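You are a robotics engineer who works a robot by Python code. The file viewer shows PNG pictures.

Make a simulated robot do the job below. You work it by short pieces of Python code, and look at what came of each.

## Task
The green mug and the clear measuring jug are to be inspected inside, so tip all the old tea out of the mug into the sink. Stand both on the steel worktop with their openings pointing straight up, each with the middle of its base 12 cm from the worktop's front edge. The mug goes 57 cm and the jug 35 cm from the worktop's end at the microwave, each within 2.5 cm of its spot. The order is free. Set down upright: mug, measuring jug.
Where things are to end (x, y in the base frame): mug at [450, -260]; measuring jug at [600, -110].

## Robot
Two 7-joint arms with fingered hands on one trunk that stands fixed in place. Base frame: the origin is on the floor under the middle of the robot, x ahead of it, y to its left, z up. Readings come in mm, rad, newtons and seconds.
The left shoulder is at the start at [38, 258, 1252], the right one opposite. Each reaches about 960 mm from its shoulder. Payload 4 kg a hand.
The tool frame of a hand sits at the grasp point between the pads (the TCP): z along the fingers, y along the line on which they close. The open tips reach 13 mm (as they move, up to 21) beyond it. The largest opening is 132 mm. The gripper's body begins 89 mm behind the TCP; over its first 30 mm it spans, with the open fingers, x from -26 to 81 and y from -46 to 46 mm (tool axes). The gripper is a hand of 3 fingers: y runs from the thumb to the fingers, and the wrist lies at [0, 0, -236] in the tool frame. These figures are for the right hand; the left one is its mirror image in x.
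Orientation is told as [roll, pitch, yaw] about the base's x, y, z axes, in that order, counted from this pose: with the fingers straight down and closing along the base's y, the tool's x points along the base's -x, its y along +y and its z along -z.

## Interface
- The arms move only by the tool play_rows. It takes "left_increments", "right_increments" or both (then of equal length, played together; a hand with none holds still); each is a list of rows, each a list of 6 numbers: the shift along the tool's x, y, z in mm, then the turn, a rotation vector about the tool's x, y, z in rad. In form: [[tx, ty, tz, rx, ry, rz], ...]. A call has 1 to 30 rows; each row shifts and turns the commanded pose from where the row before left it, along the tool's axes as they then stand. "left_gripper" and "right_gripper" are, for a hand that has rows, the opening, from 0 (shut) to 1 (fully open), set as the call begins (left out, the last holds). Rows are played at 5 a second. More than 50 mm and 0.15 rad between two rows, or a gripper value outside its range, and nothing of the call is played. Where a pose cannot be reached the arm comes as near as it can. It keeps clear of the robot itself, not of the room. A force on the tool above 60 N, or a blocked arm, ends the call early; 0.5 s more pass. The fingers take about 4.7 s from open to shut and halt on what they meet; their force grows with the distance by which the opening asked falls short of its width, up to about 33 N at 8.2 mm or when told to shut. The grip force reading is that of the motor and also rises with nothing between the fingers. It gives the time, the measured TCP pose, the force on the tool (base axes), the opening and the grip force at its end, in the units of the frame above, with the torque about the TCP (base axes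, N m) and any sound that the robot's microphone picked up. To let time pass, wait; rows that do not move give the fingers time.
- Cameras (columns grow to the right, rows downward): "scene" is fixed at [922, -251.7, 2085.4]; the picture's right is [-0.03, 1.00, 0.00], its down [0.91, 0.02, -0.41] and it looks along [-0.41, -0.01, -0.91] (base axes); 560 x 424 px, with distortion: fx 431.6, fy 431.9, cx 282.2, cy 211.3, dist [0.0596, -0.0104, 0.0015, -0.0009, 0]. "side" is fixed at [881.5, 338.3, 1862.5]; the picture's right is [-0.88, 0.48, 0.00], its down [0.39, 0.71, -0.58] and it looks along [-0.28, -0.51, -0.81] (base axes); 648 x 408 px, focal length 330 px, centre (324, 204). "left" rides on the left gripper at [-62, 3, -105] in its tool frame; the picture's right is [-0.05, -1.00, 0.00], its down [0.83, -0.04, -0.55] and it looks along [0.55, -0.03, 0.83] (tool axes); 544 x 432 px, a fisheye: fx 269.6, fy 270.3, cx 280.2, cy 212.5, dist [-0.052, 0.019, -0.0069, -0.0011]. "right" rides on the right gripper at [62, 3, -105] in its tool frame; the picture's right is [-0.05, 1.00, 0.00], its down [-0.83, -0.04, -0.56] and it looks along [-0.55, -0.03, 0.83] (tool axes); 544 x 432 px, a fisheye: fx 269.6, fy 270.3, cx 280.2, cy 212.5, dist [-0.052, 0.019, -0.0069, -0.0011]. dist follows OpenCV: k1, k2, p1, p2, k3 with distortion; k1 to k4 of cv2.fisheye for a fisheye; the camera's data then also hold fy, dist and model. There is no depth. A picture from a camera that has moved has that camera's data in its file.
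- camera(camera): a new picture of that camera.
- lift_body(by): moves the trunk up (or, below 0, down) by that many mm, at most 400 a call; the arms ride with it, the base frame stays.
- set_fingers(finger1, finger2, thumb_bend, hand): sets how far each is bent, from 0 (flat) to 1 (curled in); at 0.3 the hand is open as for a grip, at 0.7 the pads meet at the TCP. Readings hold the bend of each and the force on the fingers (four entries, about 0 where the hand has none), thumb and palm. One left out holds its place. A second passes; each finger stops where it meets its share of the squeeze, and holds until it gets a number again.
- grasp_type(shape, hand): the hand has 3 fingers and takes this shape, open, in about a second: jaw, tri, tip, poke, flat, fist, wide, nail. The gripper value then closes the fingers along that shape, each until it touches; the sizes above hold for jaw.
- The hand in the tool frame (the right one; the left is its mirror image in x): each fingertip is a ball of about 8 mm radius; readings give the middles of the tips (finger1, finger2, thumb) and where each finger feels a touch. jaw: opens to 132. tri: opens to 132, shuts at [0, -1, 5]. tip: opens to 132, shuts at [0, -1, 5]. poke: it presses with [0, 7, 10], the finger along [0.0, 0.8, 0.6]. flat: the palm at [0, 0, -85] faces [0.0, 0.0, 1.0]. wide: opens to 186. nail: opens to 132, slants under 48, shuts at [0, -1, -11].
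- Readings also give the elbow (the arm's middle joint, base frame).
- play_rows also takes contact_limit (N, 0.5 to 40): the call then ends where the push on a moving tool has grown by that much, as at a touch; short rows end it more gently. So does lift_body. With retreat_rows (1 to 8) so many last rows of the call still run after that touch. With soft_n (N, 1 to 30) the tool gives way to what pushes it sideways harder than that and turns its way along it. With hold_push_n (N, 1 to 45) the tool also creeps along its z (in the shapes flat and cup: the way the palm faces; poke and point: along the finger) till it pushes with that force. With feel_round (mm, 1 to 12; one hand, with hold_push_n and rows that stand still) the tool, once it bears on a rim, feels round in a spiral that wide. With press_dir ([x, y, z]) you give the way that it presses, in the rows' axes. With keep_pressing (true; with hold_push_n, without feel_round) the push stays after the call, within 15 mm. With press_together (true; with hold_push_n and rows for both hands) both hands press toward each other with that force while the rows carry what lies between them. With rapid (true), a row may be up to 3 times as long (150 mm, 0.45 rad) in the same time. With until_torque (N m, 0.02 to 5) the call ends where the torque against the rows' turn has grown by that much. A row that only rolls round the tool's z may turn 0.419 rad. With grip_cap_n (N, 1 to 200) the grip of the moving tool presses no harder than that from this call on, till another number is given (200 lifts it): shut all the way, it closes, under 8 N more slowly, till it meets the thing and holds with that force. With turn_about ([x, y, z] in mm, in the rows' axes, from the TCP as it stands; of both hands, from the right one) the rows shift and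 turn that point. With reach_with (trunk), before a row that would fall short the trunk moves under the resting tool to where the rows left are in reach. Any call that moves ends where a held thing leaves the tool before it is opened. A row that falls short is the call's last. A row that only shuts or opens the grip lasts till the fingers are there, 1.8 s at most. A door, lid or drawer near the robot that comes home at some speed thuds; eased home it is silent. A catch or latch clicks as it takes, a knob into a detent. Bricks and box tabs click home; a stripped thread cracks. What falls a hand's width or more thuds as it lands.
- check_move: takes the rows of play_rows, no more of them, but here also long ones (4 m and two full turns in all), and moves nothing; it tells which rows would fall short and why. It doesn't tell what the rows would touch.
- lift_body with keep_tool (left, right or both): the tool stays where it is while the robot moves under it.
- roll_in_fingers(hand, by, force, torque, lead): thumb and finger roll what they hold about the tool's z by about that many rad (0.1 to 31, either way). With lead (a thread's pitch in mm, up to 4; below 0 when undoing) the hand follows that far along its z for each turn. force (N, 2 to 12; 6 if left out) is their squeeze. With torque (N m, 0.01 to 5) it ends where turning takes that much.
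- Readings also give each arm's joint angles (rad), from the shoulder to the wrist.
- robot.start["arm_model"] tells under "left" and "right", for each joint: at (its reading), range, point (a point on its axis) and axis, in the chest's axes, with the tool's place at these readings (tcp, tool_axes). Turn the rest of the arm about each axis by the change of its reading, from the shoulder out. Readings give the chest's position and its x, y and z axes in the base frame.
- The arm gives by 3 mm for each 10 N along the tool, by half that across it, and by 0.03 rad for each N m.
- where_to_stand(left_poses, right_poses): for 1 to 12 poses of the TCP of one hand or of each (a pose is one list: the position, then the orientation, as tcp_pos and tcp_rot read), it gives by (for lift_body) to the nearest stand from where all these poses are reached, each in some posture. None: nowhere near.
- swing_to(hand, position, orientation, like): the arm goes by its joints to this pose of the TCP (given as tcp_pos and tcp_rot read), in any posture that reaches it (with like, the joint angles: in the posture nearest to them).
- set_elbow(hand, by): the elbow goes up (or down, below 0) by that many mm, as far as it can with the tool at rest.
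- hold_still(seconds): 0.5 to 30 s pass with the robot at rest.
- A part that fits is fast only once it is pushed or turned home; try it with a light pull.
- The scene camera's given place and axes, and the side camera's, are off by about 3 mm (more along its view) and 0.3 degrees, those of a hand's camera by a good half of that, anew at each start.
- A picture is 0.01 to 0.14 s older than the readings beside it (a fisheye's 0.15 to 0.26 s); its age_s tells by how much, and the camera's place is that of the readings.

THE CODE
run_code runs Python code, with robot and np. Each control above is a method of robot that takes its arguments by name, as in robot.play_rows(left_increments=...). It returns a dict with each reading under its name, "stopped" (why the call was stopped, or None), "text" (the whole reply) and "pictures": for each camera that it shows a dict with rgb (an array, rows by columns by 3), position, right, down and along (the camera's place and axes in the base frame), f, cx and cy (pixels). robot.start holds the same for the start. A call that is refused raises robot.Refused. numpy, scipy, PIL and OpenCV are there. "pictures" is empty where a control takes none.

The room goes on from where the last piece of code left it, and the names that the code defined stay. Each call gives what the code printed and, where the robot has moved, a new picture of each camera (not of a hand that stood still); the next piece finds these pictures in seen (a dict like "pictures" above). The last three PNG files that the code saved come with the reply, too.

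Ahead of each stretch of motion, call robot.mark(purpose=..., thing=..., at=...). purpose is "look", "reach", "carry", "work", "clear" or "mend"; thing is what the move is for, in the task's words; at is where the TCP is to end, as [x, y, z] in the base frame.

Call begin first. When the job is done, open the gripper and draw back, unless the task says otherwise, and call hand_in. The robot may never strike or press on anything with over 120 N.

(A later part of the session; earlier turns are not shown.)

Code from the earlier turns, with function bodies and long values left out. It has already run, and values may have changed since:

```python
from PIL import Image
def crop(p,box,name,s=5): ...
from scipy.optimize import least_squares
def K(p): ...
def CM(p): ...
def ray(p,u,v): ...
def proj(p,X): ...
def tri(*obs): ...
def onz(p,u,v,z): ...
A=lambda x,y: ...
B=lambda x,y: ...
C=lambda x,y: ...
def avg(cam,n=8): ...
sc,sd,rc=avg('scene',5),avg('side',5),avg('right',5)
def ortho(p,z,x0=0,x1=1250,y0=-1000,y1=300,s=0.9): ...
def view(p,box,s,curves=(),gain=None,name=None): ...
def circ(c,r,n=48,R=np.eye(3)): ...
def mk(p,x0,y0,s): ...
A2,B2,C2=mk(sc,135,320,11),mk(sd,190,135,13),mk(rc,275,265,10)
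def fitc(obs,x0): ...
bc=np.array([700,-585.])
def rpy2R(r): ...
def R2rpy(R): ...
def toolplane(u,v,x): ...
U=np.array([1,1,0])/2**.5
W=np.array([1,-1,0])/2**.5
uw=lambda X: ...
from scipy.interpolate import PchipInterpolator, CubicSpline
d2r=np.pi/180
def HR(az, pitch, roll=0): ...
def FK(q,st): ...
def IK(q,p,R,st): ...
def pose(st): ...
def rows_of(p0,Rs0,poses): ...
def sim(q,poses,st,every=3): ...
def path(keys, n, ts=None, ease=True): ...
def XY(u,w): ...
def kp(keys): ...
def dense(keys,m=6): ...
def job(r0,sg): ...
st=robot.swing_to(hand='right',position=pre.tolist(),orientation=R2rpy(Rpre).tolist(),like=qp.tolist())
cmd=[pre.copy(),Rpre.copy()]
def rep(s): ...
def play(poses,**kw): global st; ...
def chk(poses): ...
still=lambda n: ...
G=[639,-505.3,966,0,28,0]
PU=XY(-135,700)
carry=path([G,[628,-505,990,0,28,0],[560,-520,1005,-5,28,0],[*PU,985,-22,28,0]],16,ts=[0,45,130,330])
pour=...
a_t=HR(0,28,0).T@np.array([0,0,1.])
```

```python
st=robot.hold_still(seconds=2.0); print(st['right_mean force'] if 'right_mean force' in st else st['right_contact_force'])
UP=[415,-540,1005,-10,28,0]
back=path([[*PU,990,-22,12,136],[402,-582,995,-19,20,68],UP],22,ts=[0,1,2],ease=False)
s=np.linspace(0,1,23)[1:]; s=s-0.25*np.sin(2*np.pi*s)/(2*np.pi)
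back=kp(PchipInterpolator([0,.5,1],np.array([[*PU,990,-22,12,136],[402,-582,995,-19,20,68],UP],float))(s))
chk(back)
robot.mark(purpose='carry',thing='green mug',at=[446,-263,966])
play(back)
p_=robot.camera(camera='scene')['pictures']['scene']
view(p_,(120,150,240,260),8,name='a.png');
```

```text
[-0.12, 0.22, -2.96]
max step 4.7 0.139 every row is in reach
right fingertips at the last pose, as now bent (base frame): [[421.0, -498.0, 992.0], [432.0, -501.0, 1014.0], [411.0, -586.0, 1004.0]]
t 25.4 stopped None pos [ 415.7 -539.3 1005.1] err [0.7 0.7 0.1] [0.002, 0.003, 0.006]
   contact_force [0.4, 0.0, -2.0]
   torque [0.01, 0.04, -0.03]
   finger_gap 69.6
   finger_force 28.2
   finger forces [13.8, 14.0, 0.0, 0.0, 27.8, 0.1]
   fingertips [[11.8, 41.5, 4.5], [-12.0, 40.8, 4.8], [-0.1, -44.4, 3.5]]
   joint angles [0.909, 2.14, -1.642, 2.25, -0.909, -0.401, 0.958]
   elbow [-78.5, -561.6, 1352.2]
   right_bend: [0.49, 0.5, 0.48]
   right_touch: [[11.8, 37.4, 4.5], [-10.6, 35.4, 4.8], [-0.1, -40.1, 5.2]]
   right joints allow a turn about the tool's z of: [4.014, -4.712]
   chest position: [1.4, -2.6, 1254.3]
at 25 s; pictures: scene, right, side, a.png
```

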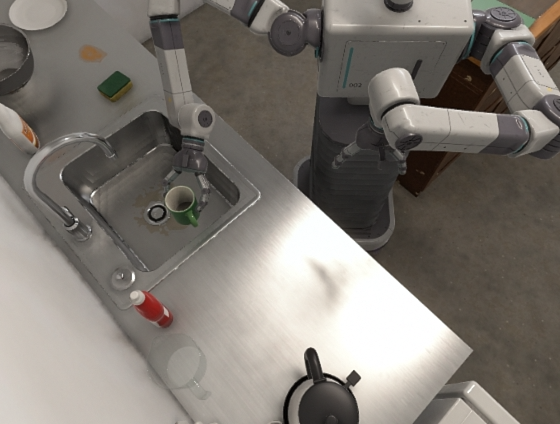

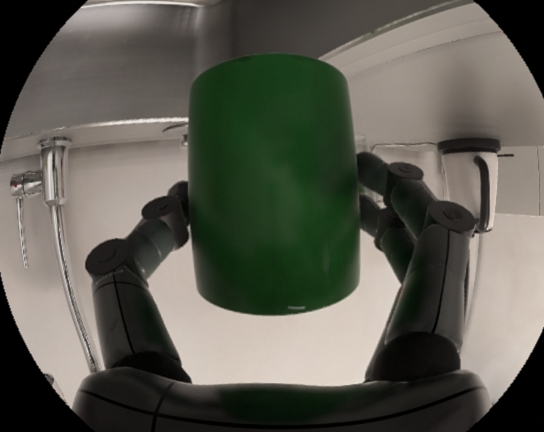

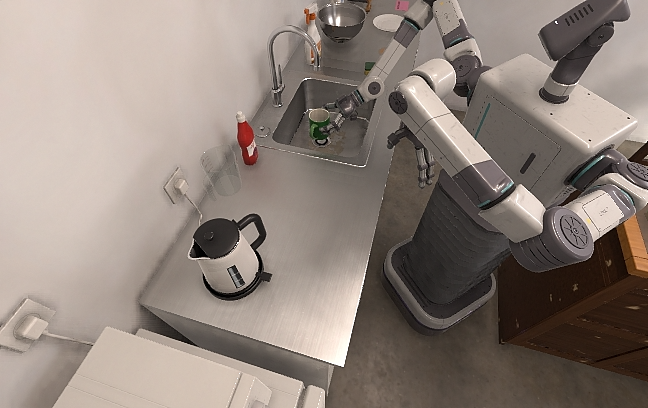

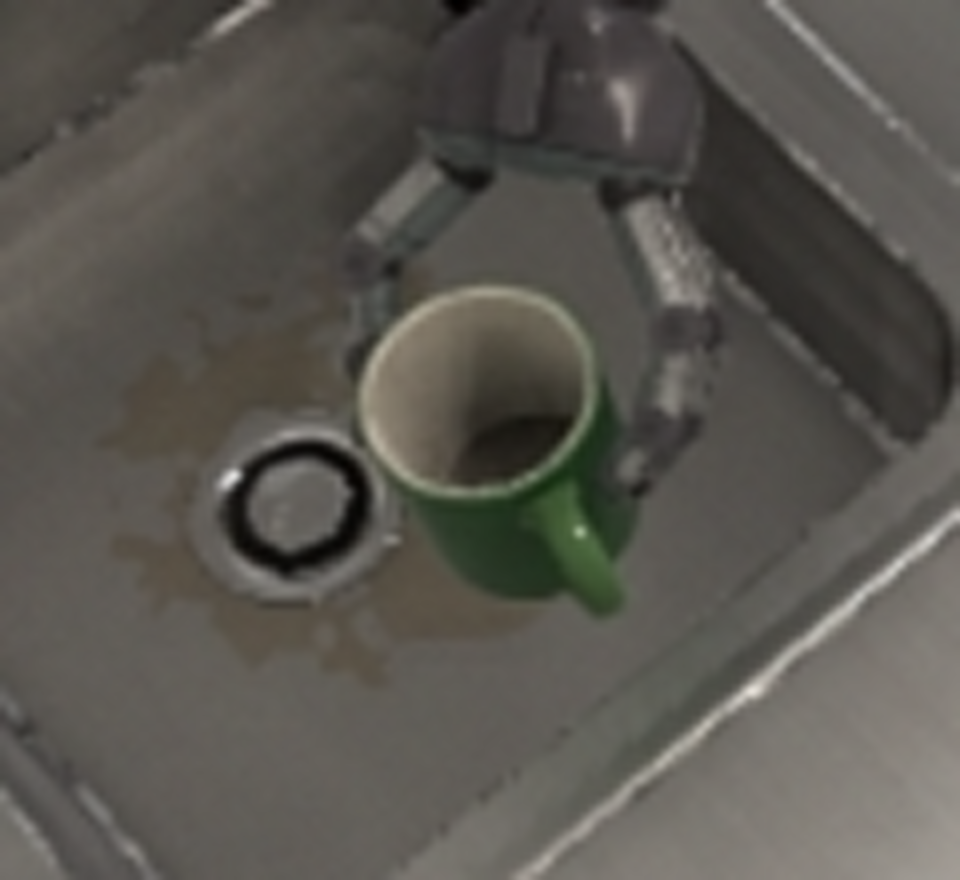

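```python
p_=avg('scene',5)
im=np.clip(255*(p_['rgbf'][180:230,155:205]/255)**0.55,0,255).astype(np.uint8)
Image.fromarray(im).resize((800,800),Image.BICUBIC).save('a.png')
print('floor',p_['rgbf'][205:208,182:186].mean((0,1)),'wall',p_['rgbf'][196:199,184:188].mean((0,1)),'tea before',sc['rgbf'][288:292,186:190].mean((0,1)))
M=[445,-261,966,30,28,0]
tomug=path([UP,[432,-400,1008,10,28,0],[444,-275,995,28,28,0],[445,-261,972,30,28,0]],16,ts=[0,150,290,345])
chk(tomug); sim(st['right_joint angles'],tomug,st,4);
```

```text
floor [36.62 33.55 27.47] wall [64.8  61.03 51.57] tea before [32.19 18.15 14.94]
max step 39.8 0.099 every row is in reach
right fingertips at the last pose, as now bent (base frame): [[423.0, -225.0, 959.0], [433.0, -220.0, 981.0], [471.0, -298.0, 971.0]]
3 [ 421. -497. 1007.] [ 0.92  2.1  -1.63  2.27 -0.96 -0.38  0.94] 0.0 elb [ -71. -566. 1349.] wr [ 212. -483. 1118.]
7 [ 434. -378. 1008.] [ 0.89  1.98 -1.56  2.35 -1.01 -0.3   0.84] 0.0 elb [ -39. -582. 1326.] wr [ 231. -426. 1119.]
11 [ 444. -271.  993.] [ 0.77  1.76 -1.43  2.36 -0.91 -0.25  0.58] 0.0 elb [  20. -597. 1281.] wr [ 261. -371. 1104.]
15 [ 445. -261.  972.] [ 0.76  1.7  -1.45  2.31 -0.96 -0.26  0.59] 0.0 elb [  33. -599. 1264.] wr [ 264. -365. 1083.]
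at 25 s; pictures: scene, side, a.png
```

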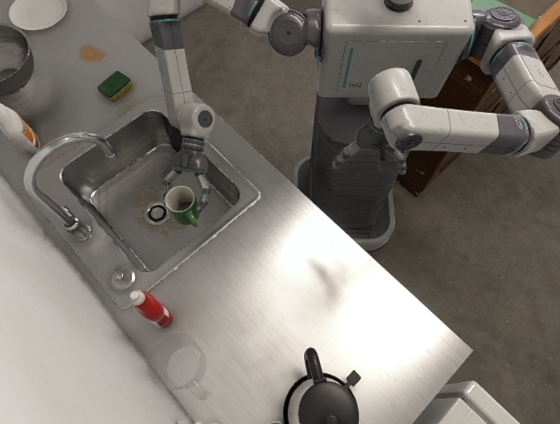

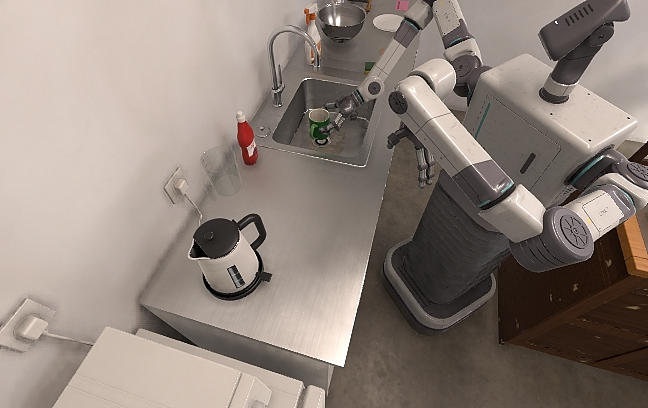

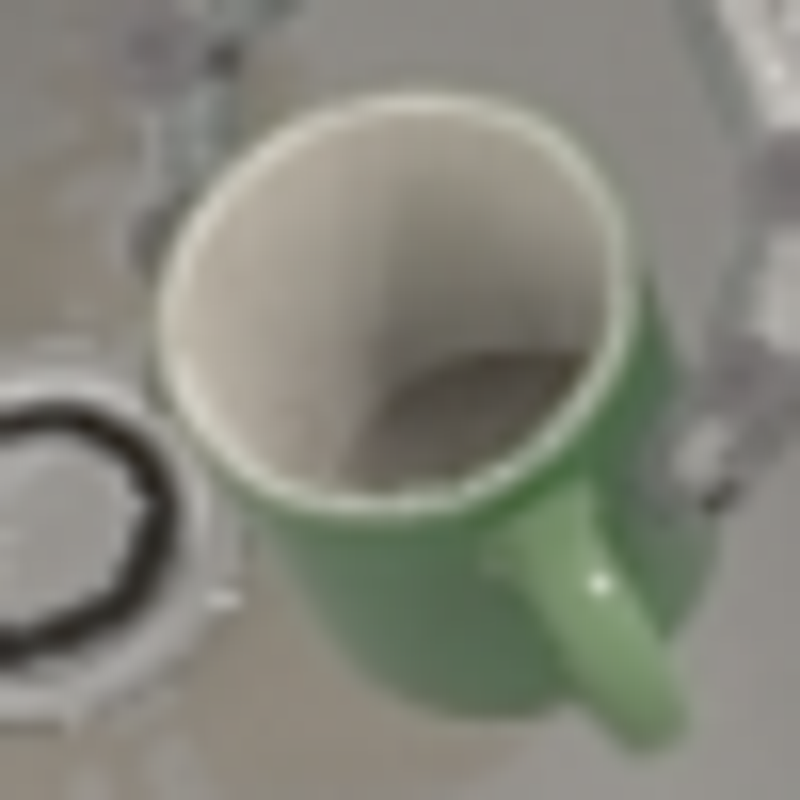

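```python
robot.mark(purpose='carry',thing='green mug',at=[445,-261,966])
play(tomug)
if not st['stopped']:
    play(kp([[445,-261,z,30,28,0] for z in (970,968,966.8,965.8,964.8,963.8,962.8)]),contact_limit=3.5)
```

```text
t 28.9 stopped None pos [ 445.1 -260.4  971.9] err [ 0.1  0.6 -0.1] [0.002, -0.0, -0.001]
   contact_force [0.0, 0.6, -2.4]
   torque [-0.02, -0.01, 0.0]
   finger_gap 69.6
   finger_force 28.7
   finger forces [13.9, 13.9, 0.1, 0.0, 27.9, 0.0]
   fingertips [[11.8, 41.5, 4.5], [-12.0, 40.8, 4.8], [-0.1, -44.4, 3.5]]
   joint angles [0.737, 1.707, -1.433, 2.332, -0.944, -0.272, 0.572]
   elbow [32.4, -595.8, 1265.9]
   right_bend: [0.49, 0.5, 0.48]
   right_touch: [[11.8, 37.3, 5.0], [-11.7, 35.9, 4.8], [0.0, -39.9, 4.6]]
   right joints allow a turn about the tool's z of: [2.967, -4.363]
   chest position: [2.0, -3.5, 1253.8]
t 30.9 stopped stopped in row 7 (right hand): the force on the tool changed by as much as was asked; the commanded pose now lies on the row's line, as far along as the tool got pos [ 445.3 -261.7  966. ] err [0. 0. 0.] [0.0, 0.0, 0.0]
   contact_force [-0.6, -0.4, -0.6]
   torque [0.01, 0.0, 0.03]
   finger_gap 69.6
   finger_force 27.9
   finger forces [14.0, 13.9, 0.1, 0.0, 27.8, 0.0]
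   fingertips [[11.8, 41.5, 4.5], [-12.0, 40.8, 4.8], [-0.1, -44.4, 3.5]]
   joint angles [0.737, 1.695, -1.443, 2.318, -0.974, -0.276, 0.595]
   elbow [35.8, -600.5, 1261.3]
   right_bend: [0.49, 0.5, 0.48]
   right_touch: [[12.0, 36.5, 4.8], [-11.0, 35.5, 5.0], [0.2, -39.4, 5.0]]
   right joints allow a turn about the tool's z of: [2.793, -4.363]
   chest position: [1.8, -3.3, 1253.8]
   stopped in row 7 (right hand): the force on the tool changed by as much as was asked; the commanded pose now lies on the row's line, as far along as the tool got
at 31 s; pictures: scene, right, side
```

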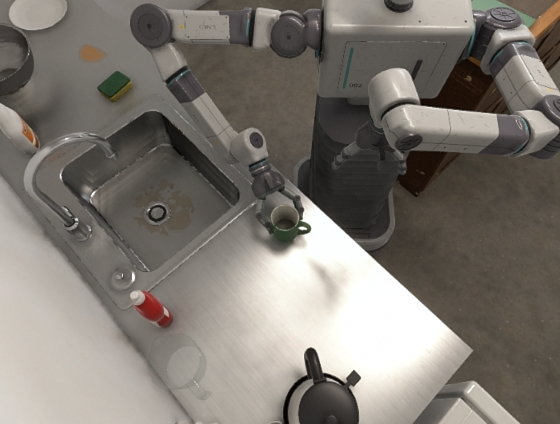

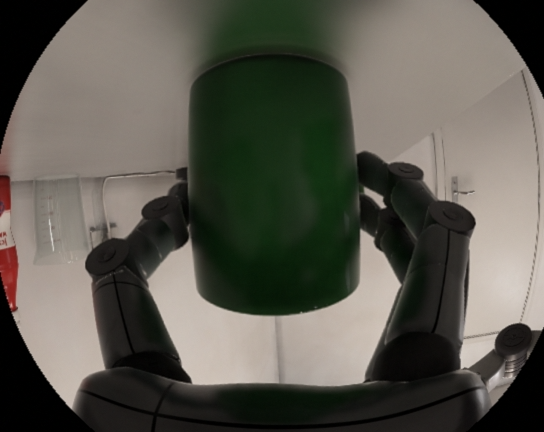

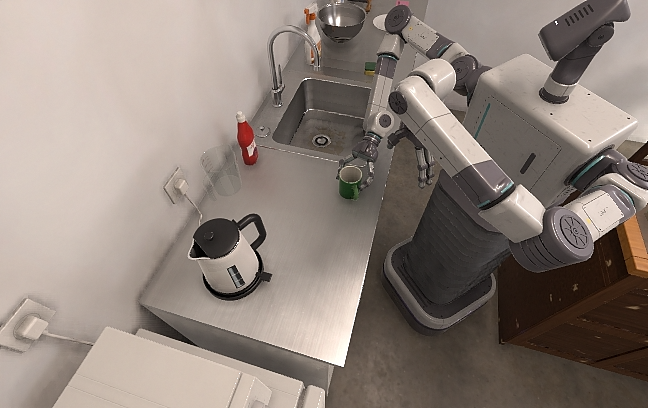

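```python
cmd[0],cmd[1]=kp([M])[0]
ZT=912.5; jc=np.array([826,-500.]); mp=np.array([448,-260.5])
hd=np.array([[*(jc+r*U[:2]),z] for r,z in [(r,1050) for r in range(60,105,4)]+[(102,z) for z in range(960,1050,4)]])
cur=[circ([*mp,ZT],36),circ([*mp,1006],38),circ([*jc,ZT],48.5),circ([*jc,1055],59),hd]
view(seen['scene'],(240,180,330,260),9,cur,name='a.png'); view(seen['side'],(320,145,385,215),10,cur,name='b.png'); view(seen['right'],(0,155,130,285),8,cur,gain=3,name='c.png')
def handpts(gap=132):
    t=gap/2+8.5; out=[]
    ch=np.array([[29,-89],[55,-48],[67-(74.5-t)*.45,-19],[t,5]])
    for x,sg in ((12,1),(-12,1),(0,-1)):
        for a,b,r in zip(ch[:-1],ch[1:],(10.5,9.5,8.5)):
            for s in np.linspace(0,1,5): y,z=a+(b-a)*s; out.append([x,sg*y,z,r])
    for y in (-34,0,34):
        for x in (-16,16):
            for z in (-97,-120): out.append([x,y,z,12])
    for x in (40,66): out.append([x,3,-104,20])
    for z in range(-260,-130,20): out.append([0,0,z,50 if z<-190 else 32])
    return np.array(out,float)
def cyl(X,c,r0,r1,z0,z1):
    s=np.clip((X[:,2]-z0)/(z1-z0),0,1); dr=np.linalg.norm(X[:,:2]-c,axis=1)-(r0+(r1-r0)*s); dz=np.maximum(X[:,2]-z1,z0-X[:,2])
    return np.where((dr>0)&(dz>0),np.hypot(dr,dz),np.maximum(dr,dz))
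def clear(poses,jc,jaz=45,gap=132):
    H=handpts(gap); res={}
    hv=np.array([np.cos(jaz*d2r),np.sin(jaz*d2r)]); mv=np.array([np.cos(75*d2r),np.sin(75*d2r)])
    for i,(p,R) in enumerate(poses):
        X=p+H[:,:3]@R.T
        D=dict(mug=cyl(X,mp,37,39,ZT,1006),mh=np.minimum(cyl(X,mp+50*mv,8,8,ZT,998),cyl(X,mp+67*mv,8,8,ZT,995)),jug=cyl(X,jc,49,59.5,ZT,1056),
          jh=np.min([cyl(X,jc+100*hv,12,12,955,1052),cyl(X,jc+80*hv,12,12,1035,1056),cyl(X,jc-55*hv,14,14,1035,1056)],0),
          bottle=np.min([cyl(X,bc+k*U[:2],26,26,ZT,1137) for k in (-16,0,16)],0),wall=996-X@W,top=X[:,2]-ZT,left=cyl(X,np.array([409,-70.]),90,90,1210,1600))
        for k,d in D.items():
            m=(d-H[:,3]).min()
            if k not in res or m<res[k][0]: res[k]=(round(float(m),1),i)
    print(res)
az=-21; fw=np.array([np.cos(az*d2r),np.sin(az*d2r)])
JG=[*(jc-5.5*fw),979,az,20,0]; JP=[*(jc-110*fw),1010,az,20,0]
k1=[M,[418,-277,1005,30,28,0],[425,-300,1055,24,28,0],[500,-365,1065,5,26,0],[620,-420,1040,-14,22,0],JP]
tojug=path(k1,22)
clear(tojug,jc); clear(path([JP,JG],8),jc); chk(tojug+path([JP,JG],8)); sim(st['right_joint angles'],tojug,st,4);
```

```text
{'mug': (21.3, 0), 'mh': (36.3, 0), 'jug': (60.3, 21), 'jh': (68.7, 21), 'bottle': (8.6, 21), 'wall': (115.8, 21), 'top': (28.4, 0), 'left': (150.9, 6)}
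{'mug': (75.7, 0), 'mh': (137.5, 0), 'jug': (4.3, 7), 'jh': (20.5, 7), 'bottle': (1.4, 2), 'wall': (20.3, 7), 'top': (20.1, 7), 'left': (203.8, 0)}
max step 37.0 0.116 every row is in reach
right fingertips at the last pose, as now bent (base frame): [[836.0, -459.0, 966.0], [844.0, -463.0, 988.0], [808.0, -541.0, 977.0]]
3 [ 421. -272.  993.] [ 0.82  1.83 -1.48  2.38 -1.14 -0.21  0.8 ] 0.0 elb [   3. -595. 1295.] wr [ 240. -376. 1104.]
7 [ 434. -313. 1059.] [ 0.68  2.03 -1.24  2.49 -0.85 -0.27  0.75] 0.0 elb [ -23. -576. 1360.] wr [ 238. -386. 1169.]
11 [ 545. -389. 1059.] [ 0.23  1.75 -0.71  2.35 -0.2  -0.75  0.32] 0.0 elb [  56. -597. 1294.] wr [ 331. -375. 1157.]
15 [ 656. -435. 1031.] [ 0.39  1.09 -0.63  1.98 -0.12 -0.97 -0.19] 0.0 elb [ 114. -552. 1095.] wr [ 445. -370. 1116.]
19 [ 712. -456. 1014.] [ 0.53  0.93 -0.68  1.74 -0.16 -0.92 -0.24] 0.0 elb [ 154. -520. 1065.] wr [ 504. -378. 1095.]
21 [ 723. -461. 1010.] [ 0.56  0.9  -0.69  1.68 -0.17 -0.9  -0.24] 0.0 elb [ 163. -513. 1062.] wr [ 516. -381. 1091.]
at 31 s; pictures: scene, side, a.png, b.png, c.png
```

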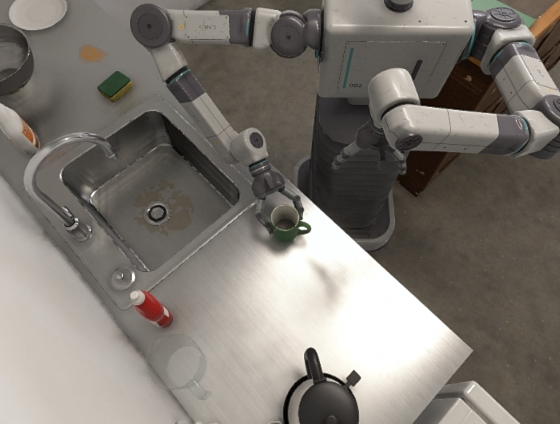

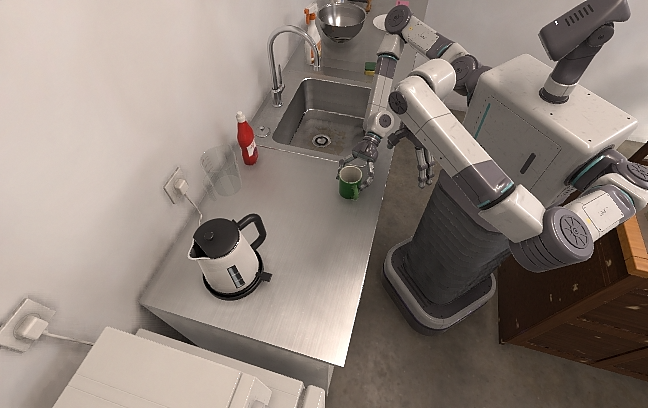

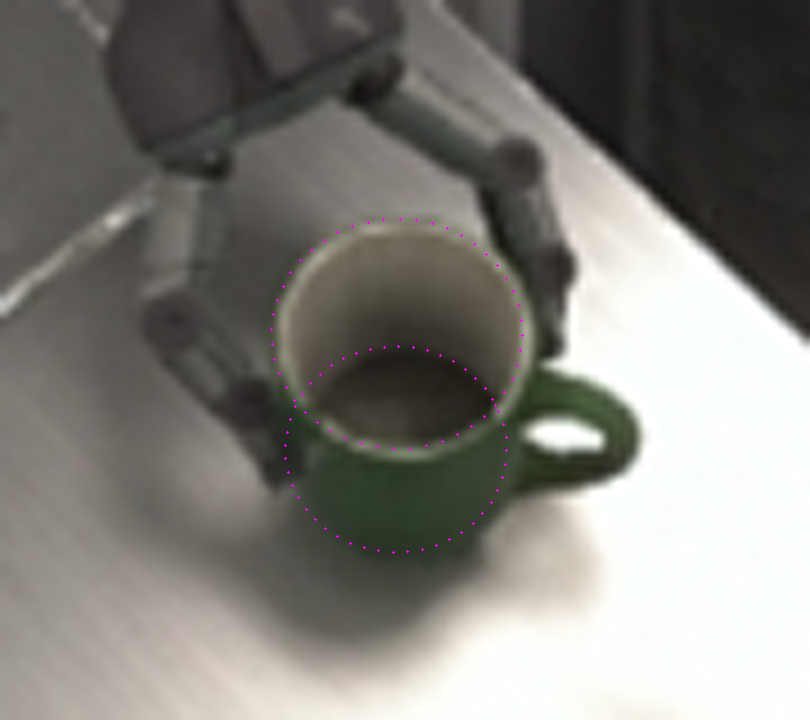

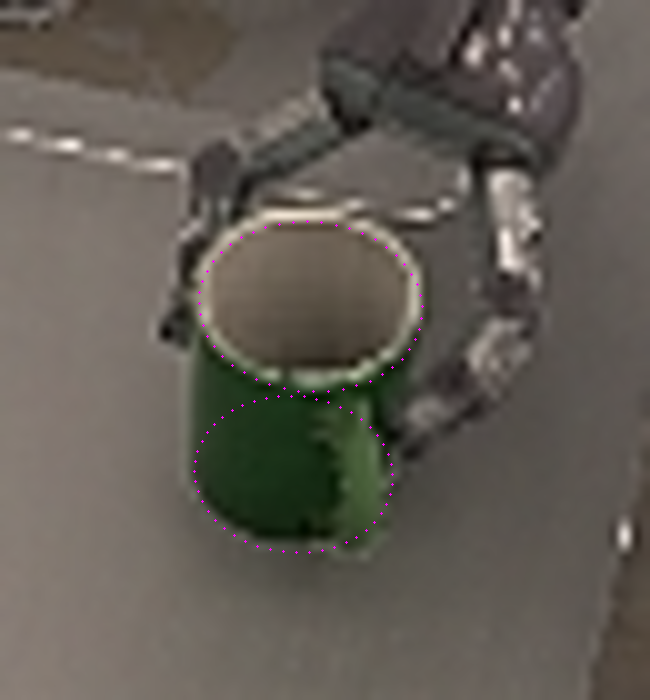

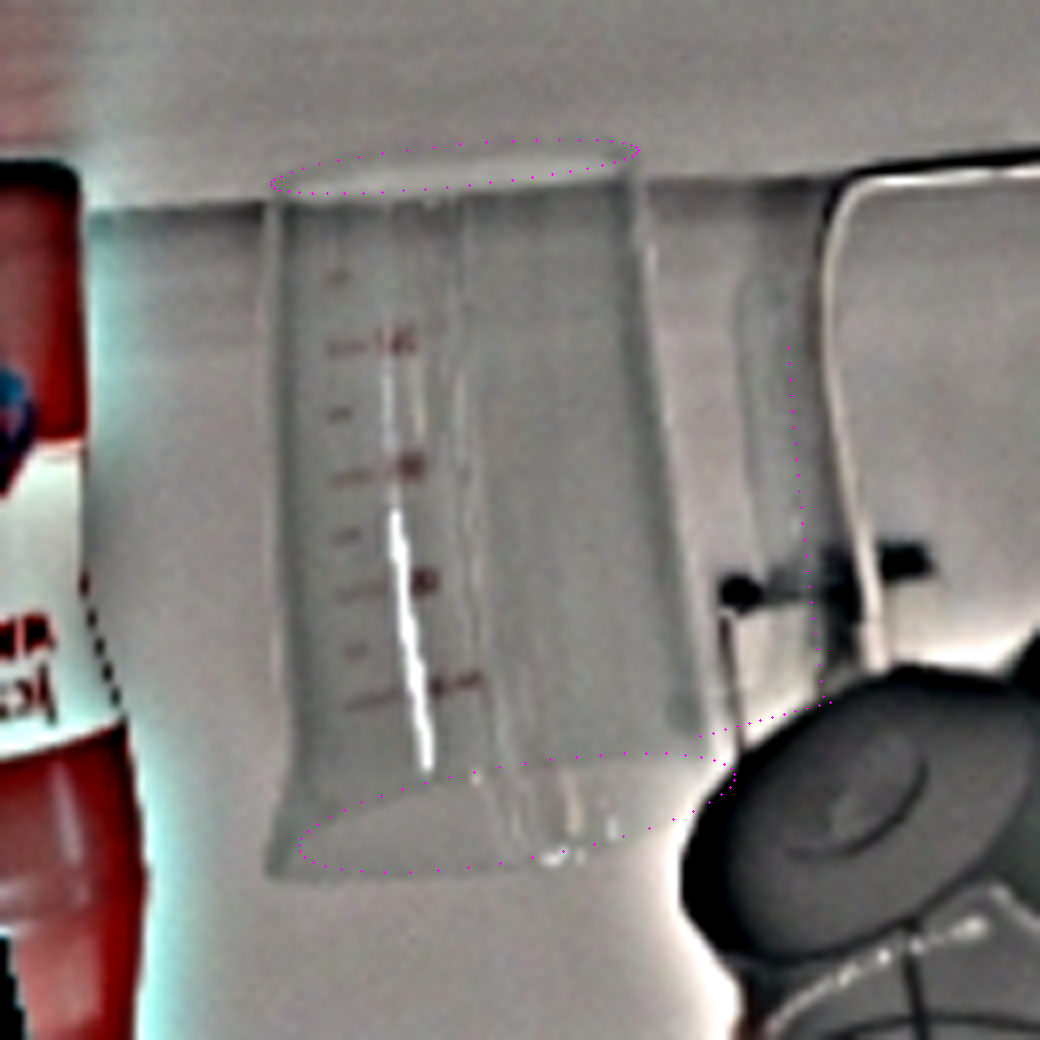

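```python
fwv=lambda a:np.array([np.cos(a*d2r),np.sin(a*d2r)])
print('bottle end',uw(onz(*A2(380,55),ZT+3)),uw(onz(*A2(330,85),ZT+3)))
r3=seen['right']
for q in [(10,200),(15,243),(18,265),(92,195),(94,222)]:
    o,d=ray(r3,*q); 
    print(q,[np.array(uw(o+d*(w_-o@W)/(d@W))) for w_ in (909,938)])
for az,ap,apd in [(-26,-32,-34),(-28,-32,-34),(-30,-32,-34),(-30,-30,-32),(-28,-36,-36)]:
    JG=[*(jc-5.5*fwv(az)),979,az,20,0]; JP=[*(jc-110*fwv(apd)),1000,ap,20,0]
    print(az,ap,apd); clear(path([JP,JG],16),jc)
```

```text
bottle end (np.float64(121.5), np.float64(906.8), np.float64(915.5)) (np.float64(118.8), np.float64(919.6), np.float64(915.5))
(10, 200) [array([120.2, 909. , 947.7]), array([127.1, 938. , 946.8])]
(15, 243) [array([ 121.3,  909. , 1011.6]), array([ 128.3,  938. , 1014.9])]
(18, 265) [array([ 119.3,  909. , 1044.8]), array([ 126.2,  938. , 1050.2])]
(92, 195) [array([298.6, 909. , 953.5]), array([317.2, 938. , 953. ])]
(94, 222) [array([ 298.1,  909. , 1003.3]), array([ 316.6,  938. , 1006. ])]
-26 -32 -34
{'mug': (49.8, 0), 'mh': (93.5, 0), 'jug': (4.3, 15), 'jh': (15.0, 15), 'bottle': (16.7, 6), 'wall': (26.4, 15), 'top': (20.1, 15), 'left': (166.0, 0)}
-28 -32 -34
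{'mug': (49.8, 0), 'mh': (93.5, 0), 'jug': (4.3, 15), 'jh': (13.0, 15), 'bottle': (16.8, 7), 'wall': (28.9, 15), 'top': (20.1, 15), 'left': (165.9, 0)}
-30 -32 -34
{'mug': (49.8, 0), 'mh': (93.5, 0), 'jug': (4.3, 15), 'jh': (11.1, 15), 'bottle': (16.6, 7), 'wall': (31.4, 15), 'top': (20.1, 15), 'left': (165.8, 0)}
-30 -30 -32
{'mug': (50.2, 0), 'mh': (97.7, 0), 'jug': (4.3, 15), 'jh': (11.1, 15), 'bottle': (14.5, 6), 'wall': (31.4, 15), 'top': (20.1, 15), 'left': (171.3, 0)}
-28 -36 -36
{'mug': (51.5, 0), 'mh': (89.1, 0), 'jug': (4.3, 15), 'jh': (13.0, 15), 'bottle': (18.2, 7), 'wall': (28.9, 15), 'top': (20.1, 15), 'left': (158.1, 0)}
at 31 s; pictures: none, as the robot has not moved
```

```python
JG=[*(jc-5.5*fwv(-25)),979,-25,20,0]; JP=[*(jc-110*fwv(-35)),1005,-30,20,0]
k1=[M,[420,-276,1005,30,28,0],[432,-292,1052,24,28,0],[520,-335,1065,3,26,0],[640,-385,1038,-21,22,0],JP]
tojug=path(k1,24)
clear(tojug,jc); clear(path([JP,JG],16),jc); chk(tojug+path([JP,JG],6))
robot.mark(purpose='clear',thing='green mug',at=[432,-292,1052])
play(still(1),right_gripper=1.0)
if st['right_finger_gap']>100:
    robot.mark(purpose='reach',thing='clear measuring jug',at=[float(x) for x in JG[:3]])
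    play(tojug)
```

```text
{'mug': (21.3, 0), 'mh': (36.0, 0), 'jug': (59.2, 23), 'jh': (75.2, 23), 'bottle': (35.9, 23), 'wall': (134.4, 23), 'top': (28.1, 0), 'left': (106.9, 14)}
{'mug': (54.1, 0), 'mh': (99.0, 0), 'jug': (4.3, 15), 'jh': (16.0, 15), 'bottle': (18.0, 6), 'wall': (25.1, 15), 'top': (20.1, 15), 'left': (166.3, 0)}
max step 32.9 0.115 every row is in reach
right fingertips at the last pose, as now bent (base frame): [[840.0, -460.0, 966.0], [847.0, -464.0, 988.0], [806.0, -540.0, 977.0]]
t 32.5 stopped None pos [ 445.3 -261.7  966.2] err [ 0.3 -0.7  0.2] [0.001, -0.001, -0.003]
   contact_force [0.6, -0.3, 0.1]
   torque [0.03, -0.01, 0.01]
   finger_gap 131.8
   finger_force 0.0
   finger forces [0.0, 0.0, 0.0, 0.0, 0.0, 0.0]
   fingertips [[12.1, 74.2, 6.4], [-11.8, 74.4, 4.5], [0.4, -75.2, 4.7]]
   joint angles [0.737, 1.695, -1.443, 2.318, -0.974, -0.276, 0.595]
   elbow [35.8, -600.5, 1261.3]
   right_mean force: [-0.16, 0.12, -0.22]
   right_bend: [0.3, 0.3, 0.3]
   right joints allow a turn about the tool's z of: [2.793, -4.363]
   chest position: [1.7, -3.3, 1253.8]
t 37.8 stopped None pos [ 735.6 -436.4 1005.6] err [-0.3  0.5  0.6] [0.004, 0.004, -0.004]
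   contact_force [-0.7, 0.4, -0.5]
   torque [-0.01, 0.0, 0.0]
   finger_gap 131.7
   finger_force 0.0
   finger forces [0.0, 0.1, 0.0, 0.0, 0.1, 0.0]
   fingertips [[12.1, 74.2, 6.4], [-11.8, 74.4, 4.5], [-0.2, -76.1, 3.9]]
   joint angles [0.668, 0.78, -0.787, 1.616, -0.246, -1.122, -0.176]
   elbow [200.4, -478.0, 1050.5]
   right_bend: [0.3, 0.3, 0.28]
   right joints allow a turn about the tool's z of: [3.665, -3.316]
   the right forearm leant on something, up to 24 N
   chest position: [2.3, -2.0, 1254.7]
at 38 s; pictures: scene, right, side
```

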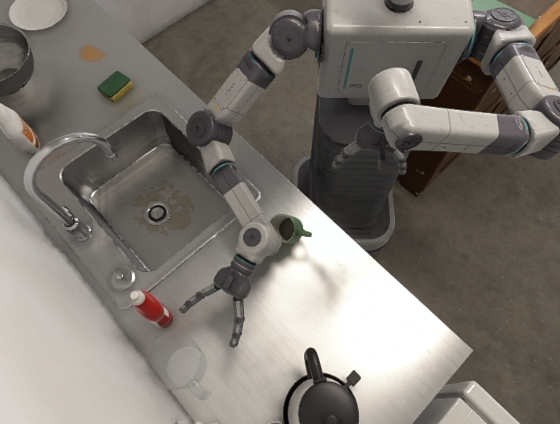

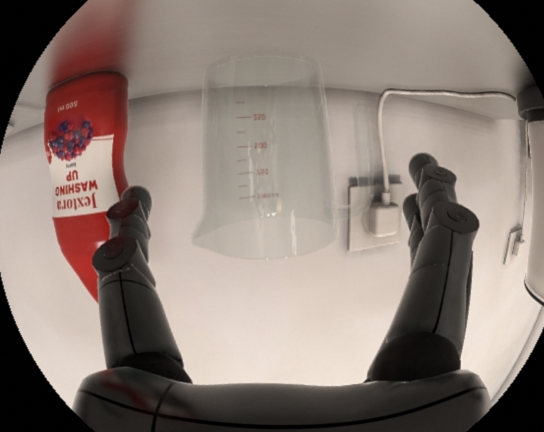

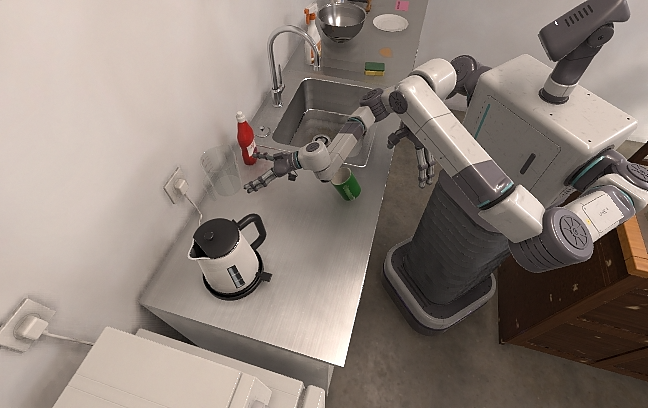

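```python
s4,d4=avg('scene',4),avg('side',4); l4=avg('left',3)
P_,R_,pts,ax=FK(st['right_joint angles'],st); print(P_,pts,ax)
cur=[circ([*mp,ZT],36),circ([*mp,1006],38)]
view(s4,(220,180,330,280),9,cur,name='a.png'); view(d4,(290,120,385,215),10,cur,name='b.png'); view(l4,(380,0,544,170),6,cur,name='c.png');
```

```text
[ 732.16 -435.17 1009.73] [[  38.77 -183.79 1252.27]
 [  38.8  -257.29 1252.35]
 [  78.63 -328.91 1191.87]
 [ 198.74 -480.32 1049.85]
 [ 313.   -438.04 1031.  ]
 [ 540.29 -323.52 1090.83]
 [ 584.94 -349.53 1071.93]] [[ 0.   -1.    0.  ]
 [-0.84 -0.   -0.55]
 [ 0.39 -0.7  -0.59]
 [ 0.32 -0.5   0.8 ]
 [ 0.85  0.53 -0.  ]
 [ 0.2  -0.32  0.92]
 [ 0.81 -0.47 -0.34]]
at 38 s; pictures: a.png, b.png, c.png
```

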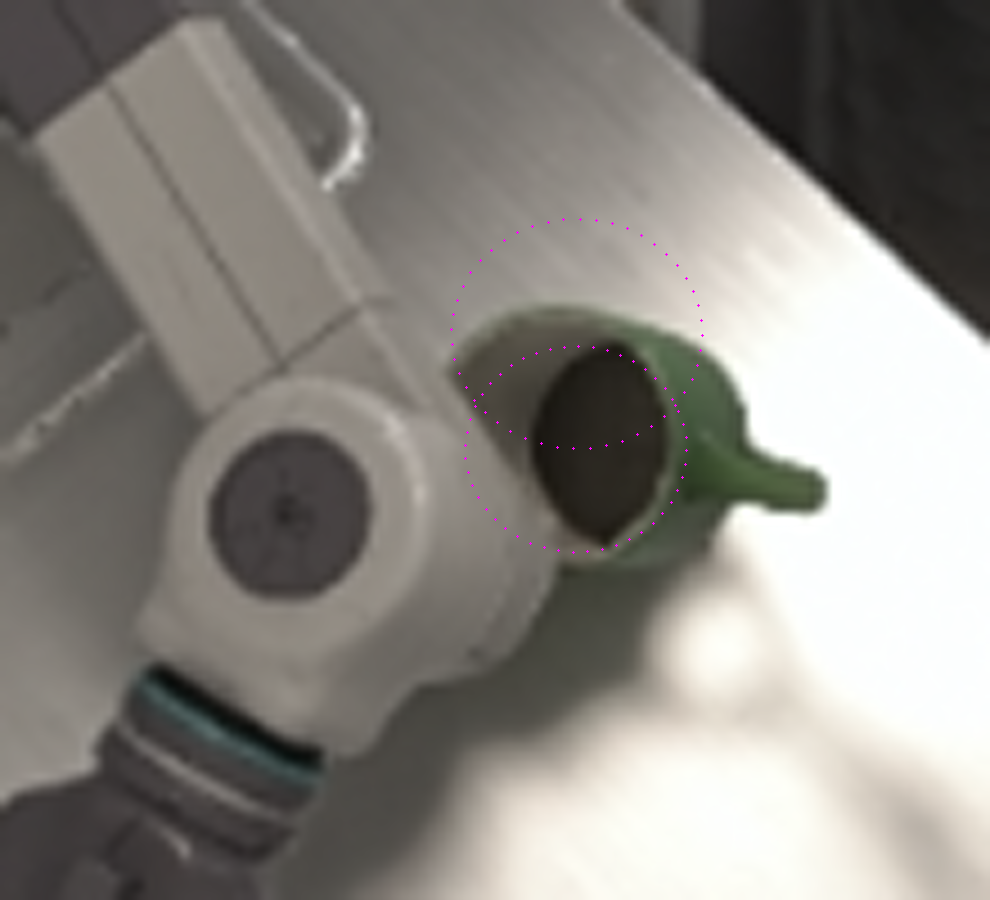

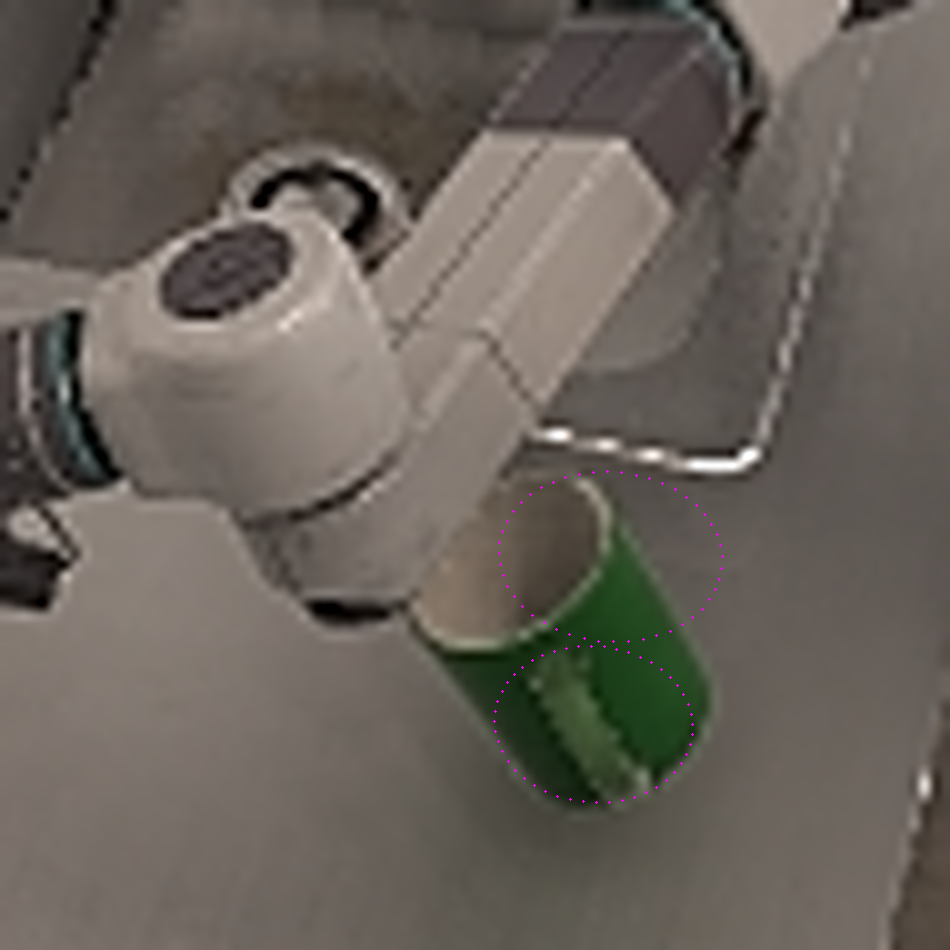

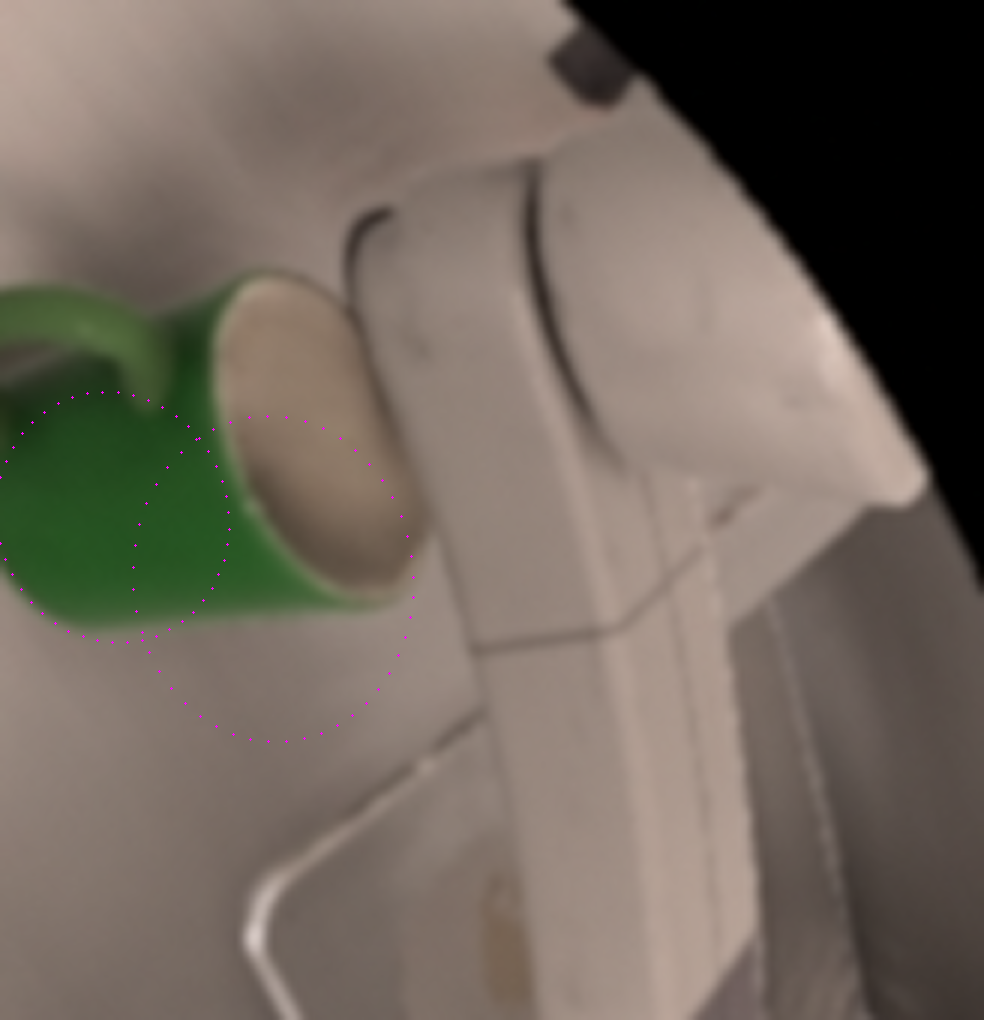

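```python
A4,B4,C4=mk(s4,220,180,9),mk(d4,290,120,10),mk(l4,380,0,6)
obs=[A4(*q) for q in [(455,372),(500,325),(560,310),(625,335),(668,400),(672,460),(645,525),(590,563)]]+[B4(*q) for q in [(580,478),(607,520),(590,580),(530,630),(470,645),(425,630)]]+[C4(*q) for q in [(340,305),(265,275),(222,330),(218,410),(250,505),(310,580),(375,598),(415,555)]]
def res(x):
    n=np.array([x[3],x[4],1]);n/=np.linalg.norm(n); out=[]
    for o_ in obs:
        o,d=ray(*o_); X=o+d*((x[:3]-o)@n)/(d@n); out.append(np.linalg.norm(X-x[:3])-37.7)
    return out
r=least_squares(res,[470,-280,1010,.3,-.2]); n=np.array([*r.x[3:],1]);n/=np.linalg.norm(n)
print(r.x,np.std(r.fun),'tilt',np.degrees(np.arccos(n[2])),'toward',np.degrees(np.arctan2(n[1],n[0])),'base',r.x[:3]-93*n)
rimc,rimn=r.x[:3],n
p,R=pose(st); wr=p-236*R[:,2]
e1=ax[4]; e3=ax[5]; e2=np.cross(e3,e1); F=np.array([e1,e2,e3])
print('wrist',wr)
for nme,o in dict(seam_low=[B4(535,410),C4(475,652),A4(392,303)],seam_up=[B4(480,335),C4(615,630),A4(365,305)],disc=[A4(288,512),B4(225,272)]).items():
    X,e=tri(*o); print(nme,X,e,F@(X-wr))
# underside silhouette in the left hand's camera
for q in [(350,260),(360,330),(410,470),(475,652),(550,1000)]:
    o,d=ray(*C4(*q)); o=F@(o-wr); d=F@d; print(q,[o+d*(y-o[1])/d[1] for y in (20,33)])
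```

```text
[ 484.15 -265.81 1013.4     0.36   -0.35] 2.771530805058868 tilt 26.71128656067127 toward -43.79930918458449 base [ 453.98 -236.88  930.33]
wrist [ 544.3  -325.14 1087.59]
seam_low [ 444.86 -315.8  1018.45] [4.0, 4.0, 0.5] [-78.93  30.15 -87.28]
seam_up [ 463.89 -321.97 1059.26] [4.0, 3.5, 0.7] [-66.21  31.45 -43.67]
disc [ 553.87 -334.34 1125.63] [0.4, 0.4] [ 3.1   2.54 40.09]
(350, 260) [array([ 16.14,  20.  , -99.17]), array([ 18.61,  33.  , -89.72])]
(360, 330) [array([  -0.83,   20.  , -104.04]), array([  2.36,  33.  , -94.38])]
(410, 470) [array([ -35.88,   20.  , -103.31]), array([-31.22,  33.  , -93.68])]
(475, 652) [array([-82.67,  20.  , -98.79]), array([-76.04,  33.  , -89.35])]
(550, 1000) [array([-182.96,   20.  ,  -95.25]), array([-172.11,   33.  ,  -85.96])]
at 38 s; pictures: none, as the robot has not moved
```

```python
K0=np.array(JP,float); bk=fwv(138)
ks=[K0+np.array([*(b*bk),h,0,0,0]) for b,h in [(1.5,1.2),(4,3),(7,5),(10,7),(13,9),(16,11),(19,13),(22,15.5),(25,18),(27.5,21.5),(29.5,26),(31,32),(32,39),(32,45),(32,48)]]
robot.mark(purpose='mend',thing='green mug',at=[float(x) for x in ks[-1][:3]])
play(kp(ks)); KC=ks[-1]
```

```text
t 41.0 stopped None pos [ 712.9 -416.9 1053.1] err [ 0.8 -1.4  0.1] [0.003, 0.004, -0.003]
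   contact_force [-0.5, 0.4, 0.0]
   torque [-0.03, 0.01, 0.02]
   finger_gap 131.7
   finger_force 0.1
   finger forces [0.0, 0.1, 0.1, 0.1, 0.0, 0.0]
   fingertips [[12.1, 74.2, 6.4], [-11.8, 74.4, 4.5], [-0.2, -76.1, 3.9]]
   joint angles [0.674, 0.805, -0.756, 1.778, -0.195, -1.258, -0.244]
   elbow [195.4, -488.4, 1054.1]
   right_bend: [0.3, 0.3, 0.28]
   right joints allow a turn about the tool's z of: [3.491, -3.316]
   chest position: [2.8, -1.8, 1254.7]
at 41 s; pictures: scene, right, side
```

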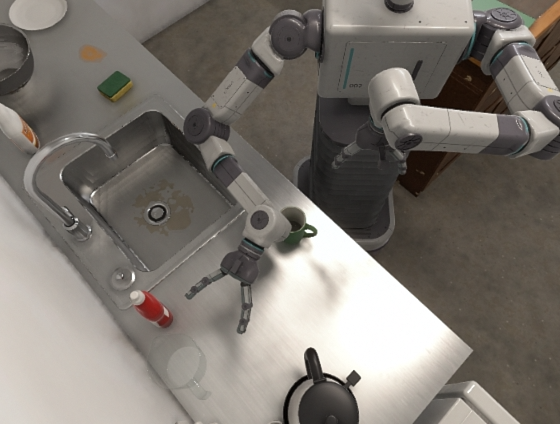

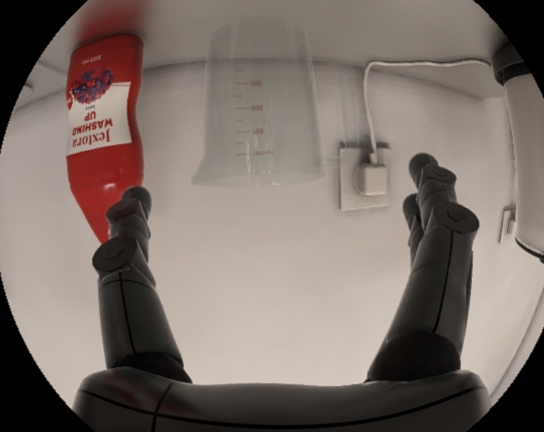

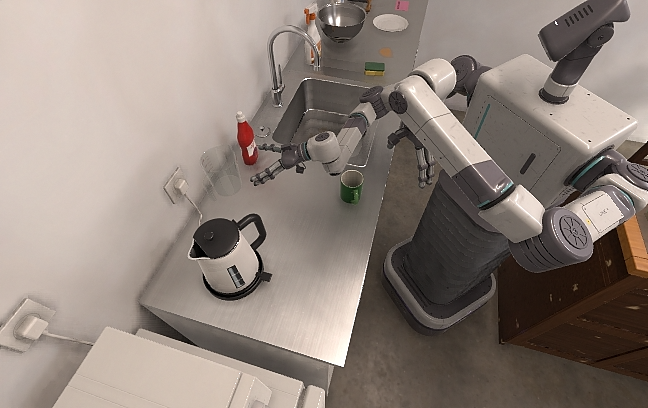

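```python
s5,d5,l5,r5=avg('scene',3),avg('side',3),avg('left',3),avg('right',3)
def armpts(q,p,R,stt):
    P_,R_,pts,ax=FK(q,stt); wr=p-236*R[:,2]
    e1,e3=ax[4],ax[5]; e2=np.cross(e3,e1); out=[]
    for x in np.arange(-340,31,15):
        for y in (-27,0,27):
            for z in (-92,-65,-35): out.append([*(wr+x*e1+y*e2+z*e3),12])
    out.append([*wr,55])
    for z in (-40,0,40): out.append([*(pts[3]+z*ax[3]),60])
    return np.array(out)
mp=np.array([458,-238.])
cur=[circ([*mp,ZT],36),circ([*mp,1006],38)]
view(s5,(240,180,330,260),9,cur,name='a.png'); view(d5,(290,120,385,215),10,cur,name='b.png')
view(r5,(40,0,440,300),3,[circ([*jc,ZT],48.5),circ([*jc,1055],59),hd,np.array([[*bc,z] for z in range(910,1135,5)])],gain=2,name='c.png');
```

```text
at 41 s; pictures: a.png, b.png, c.png
```

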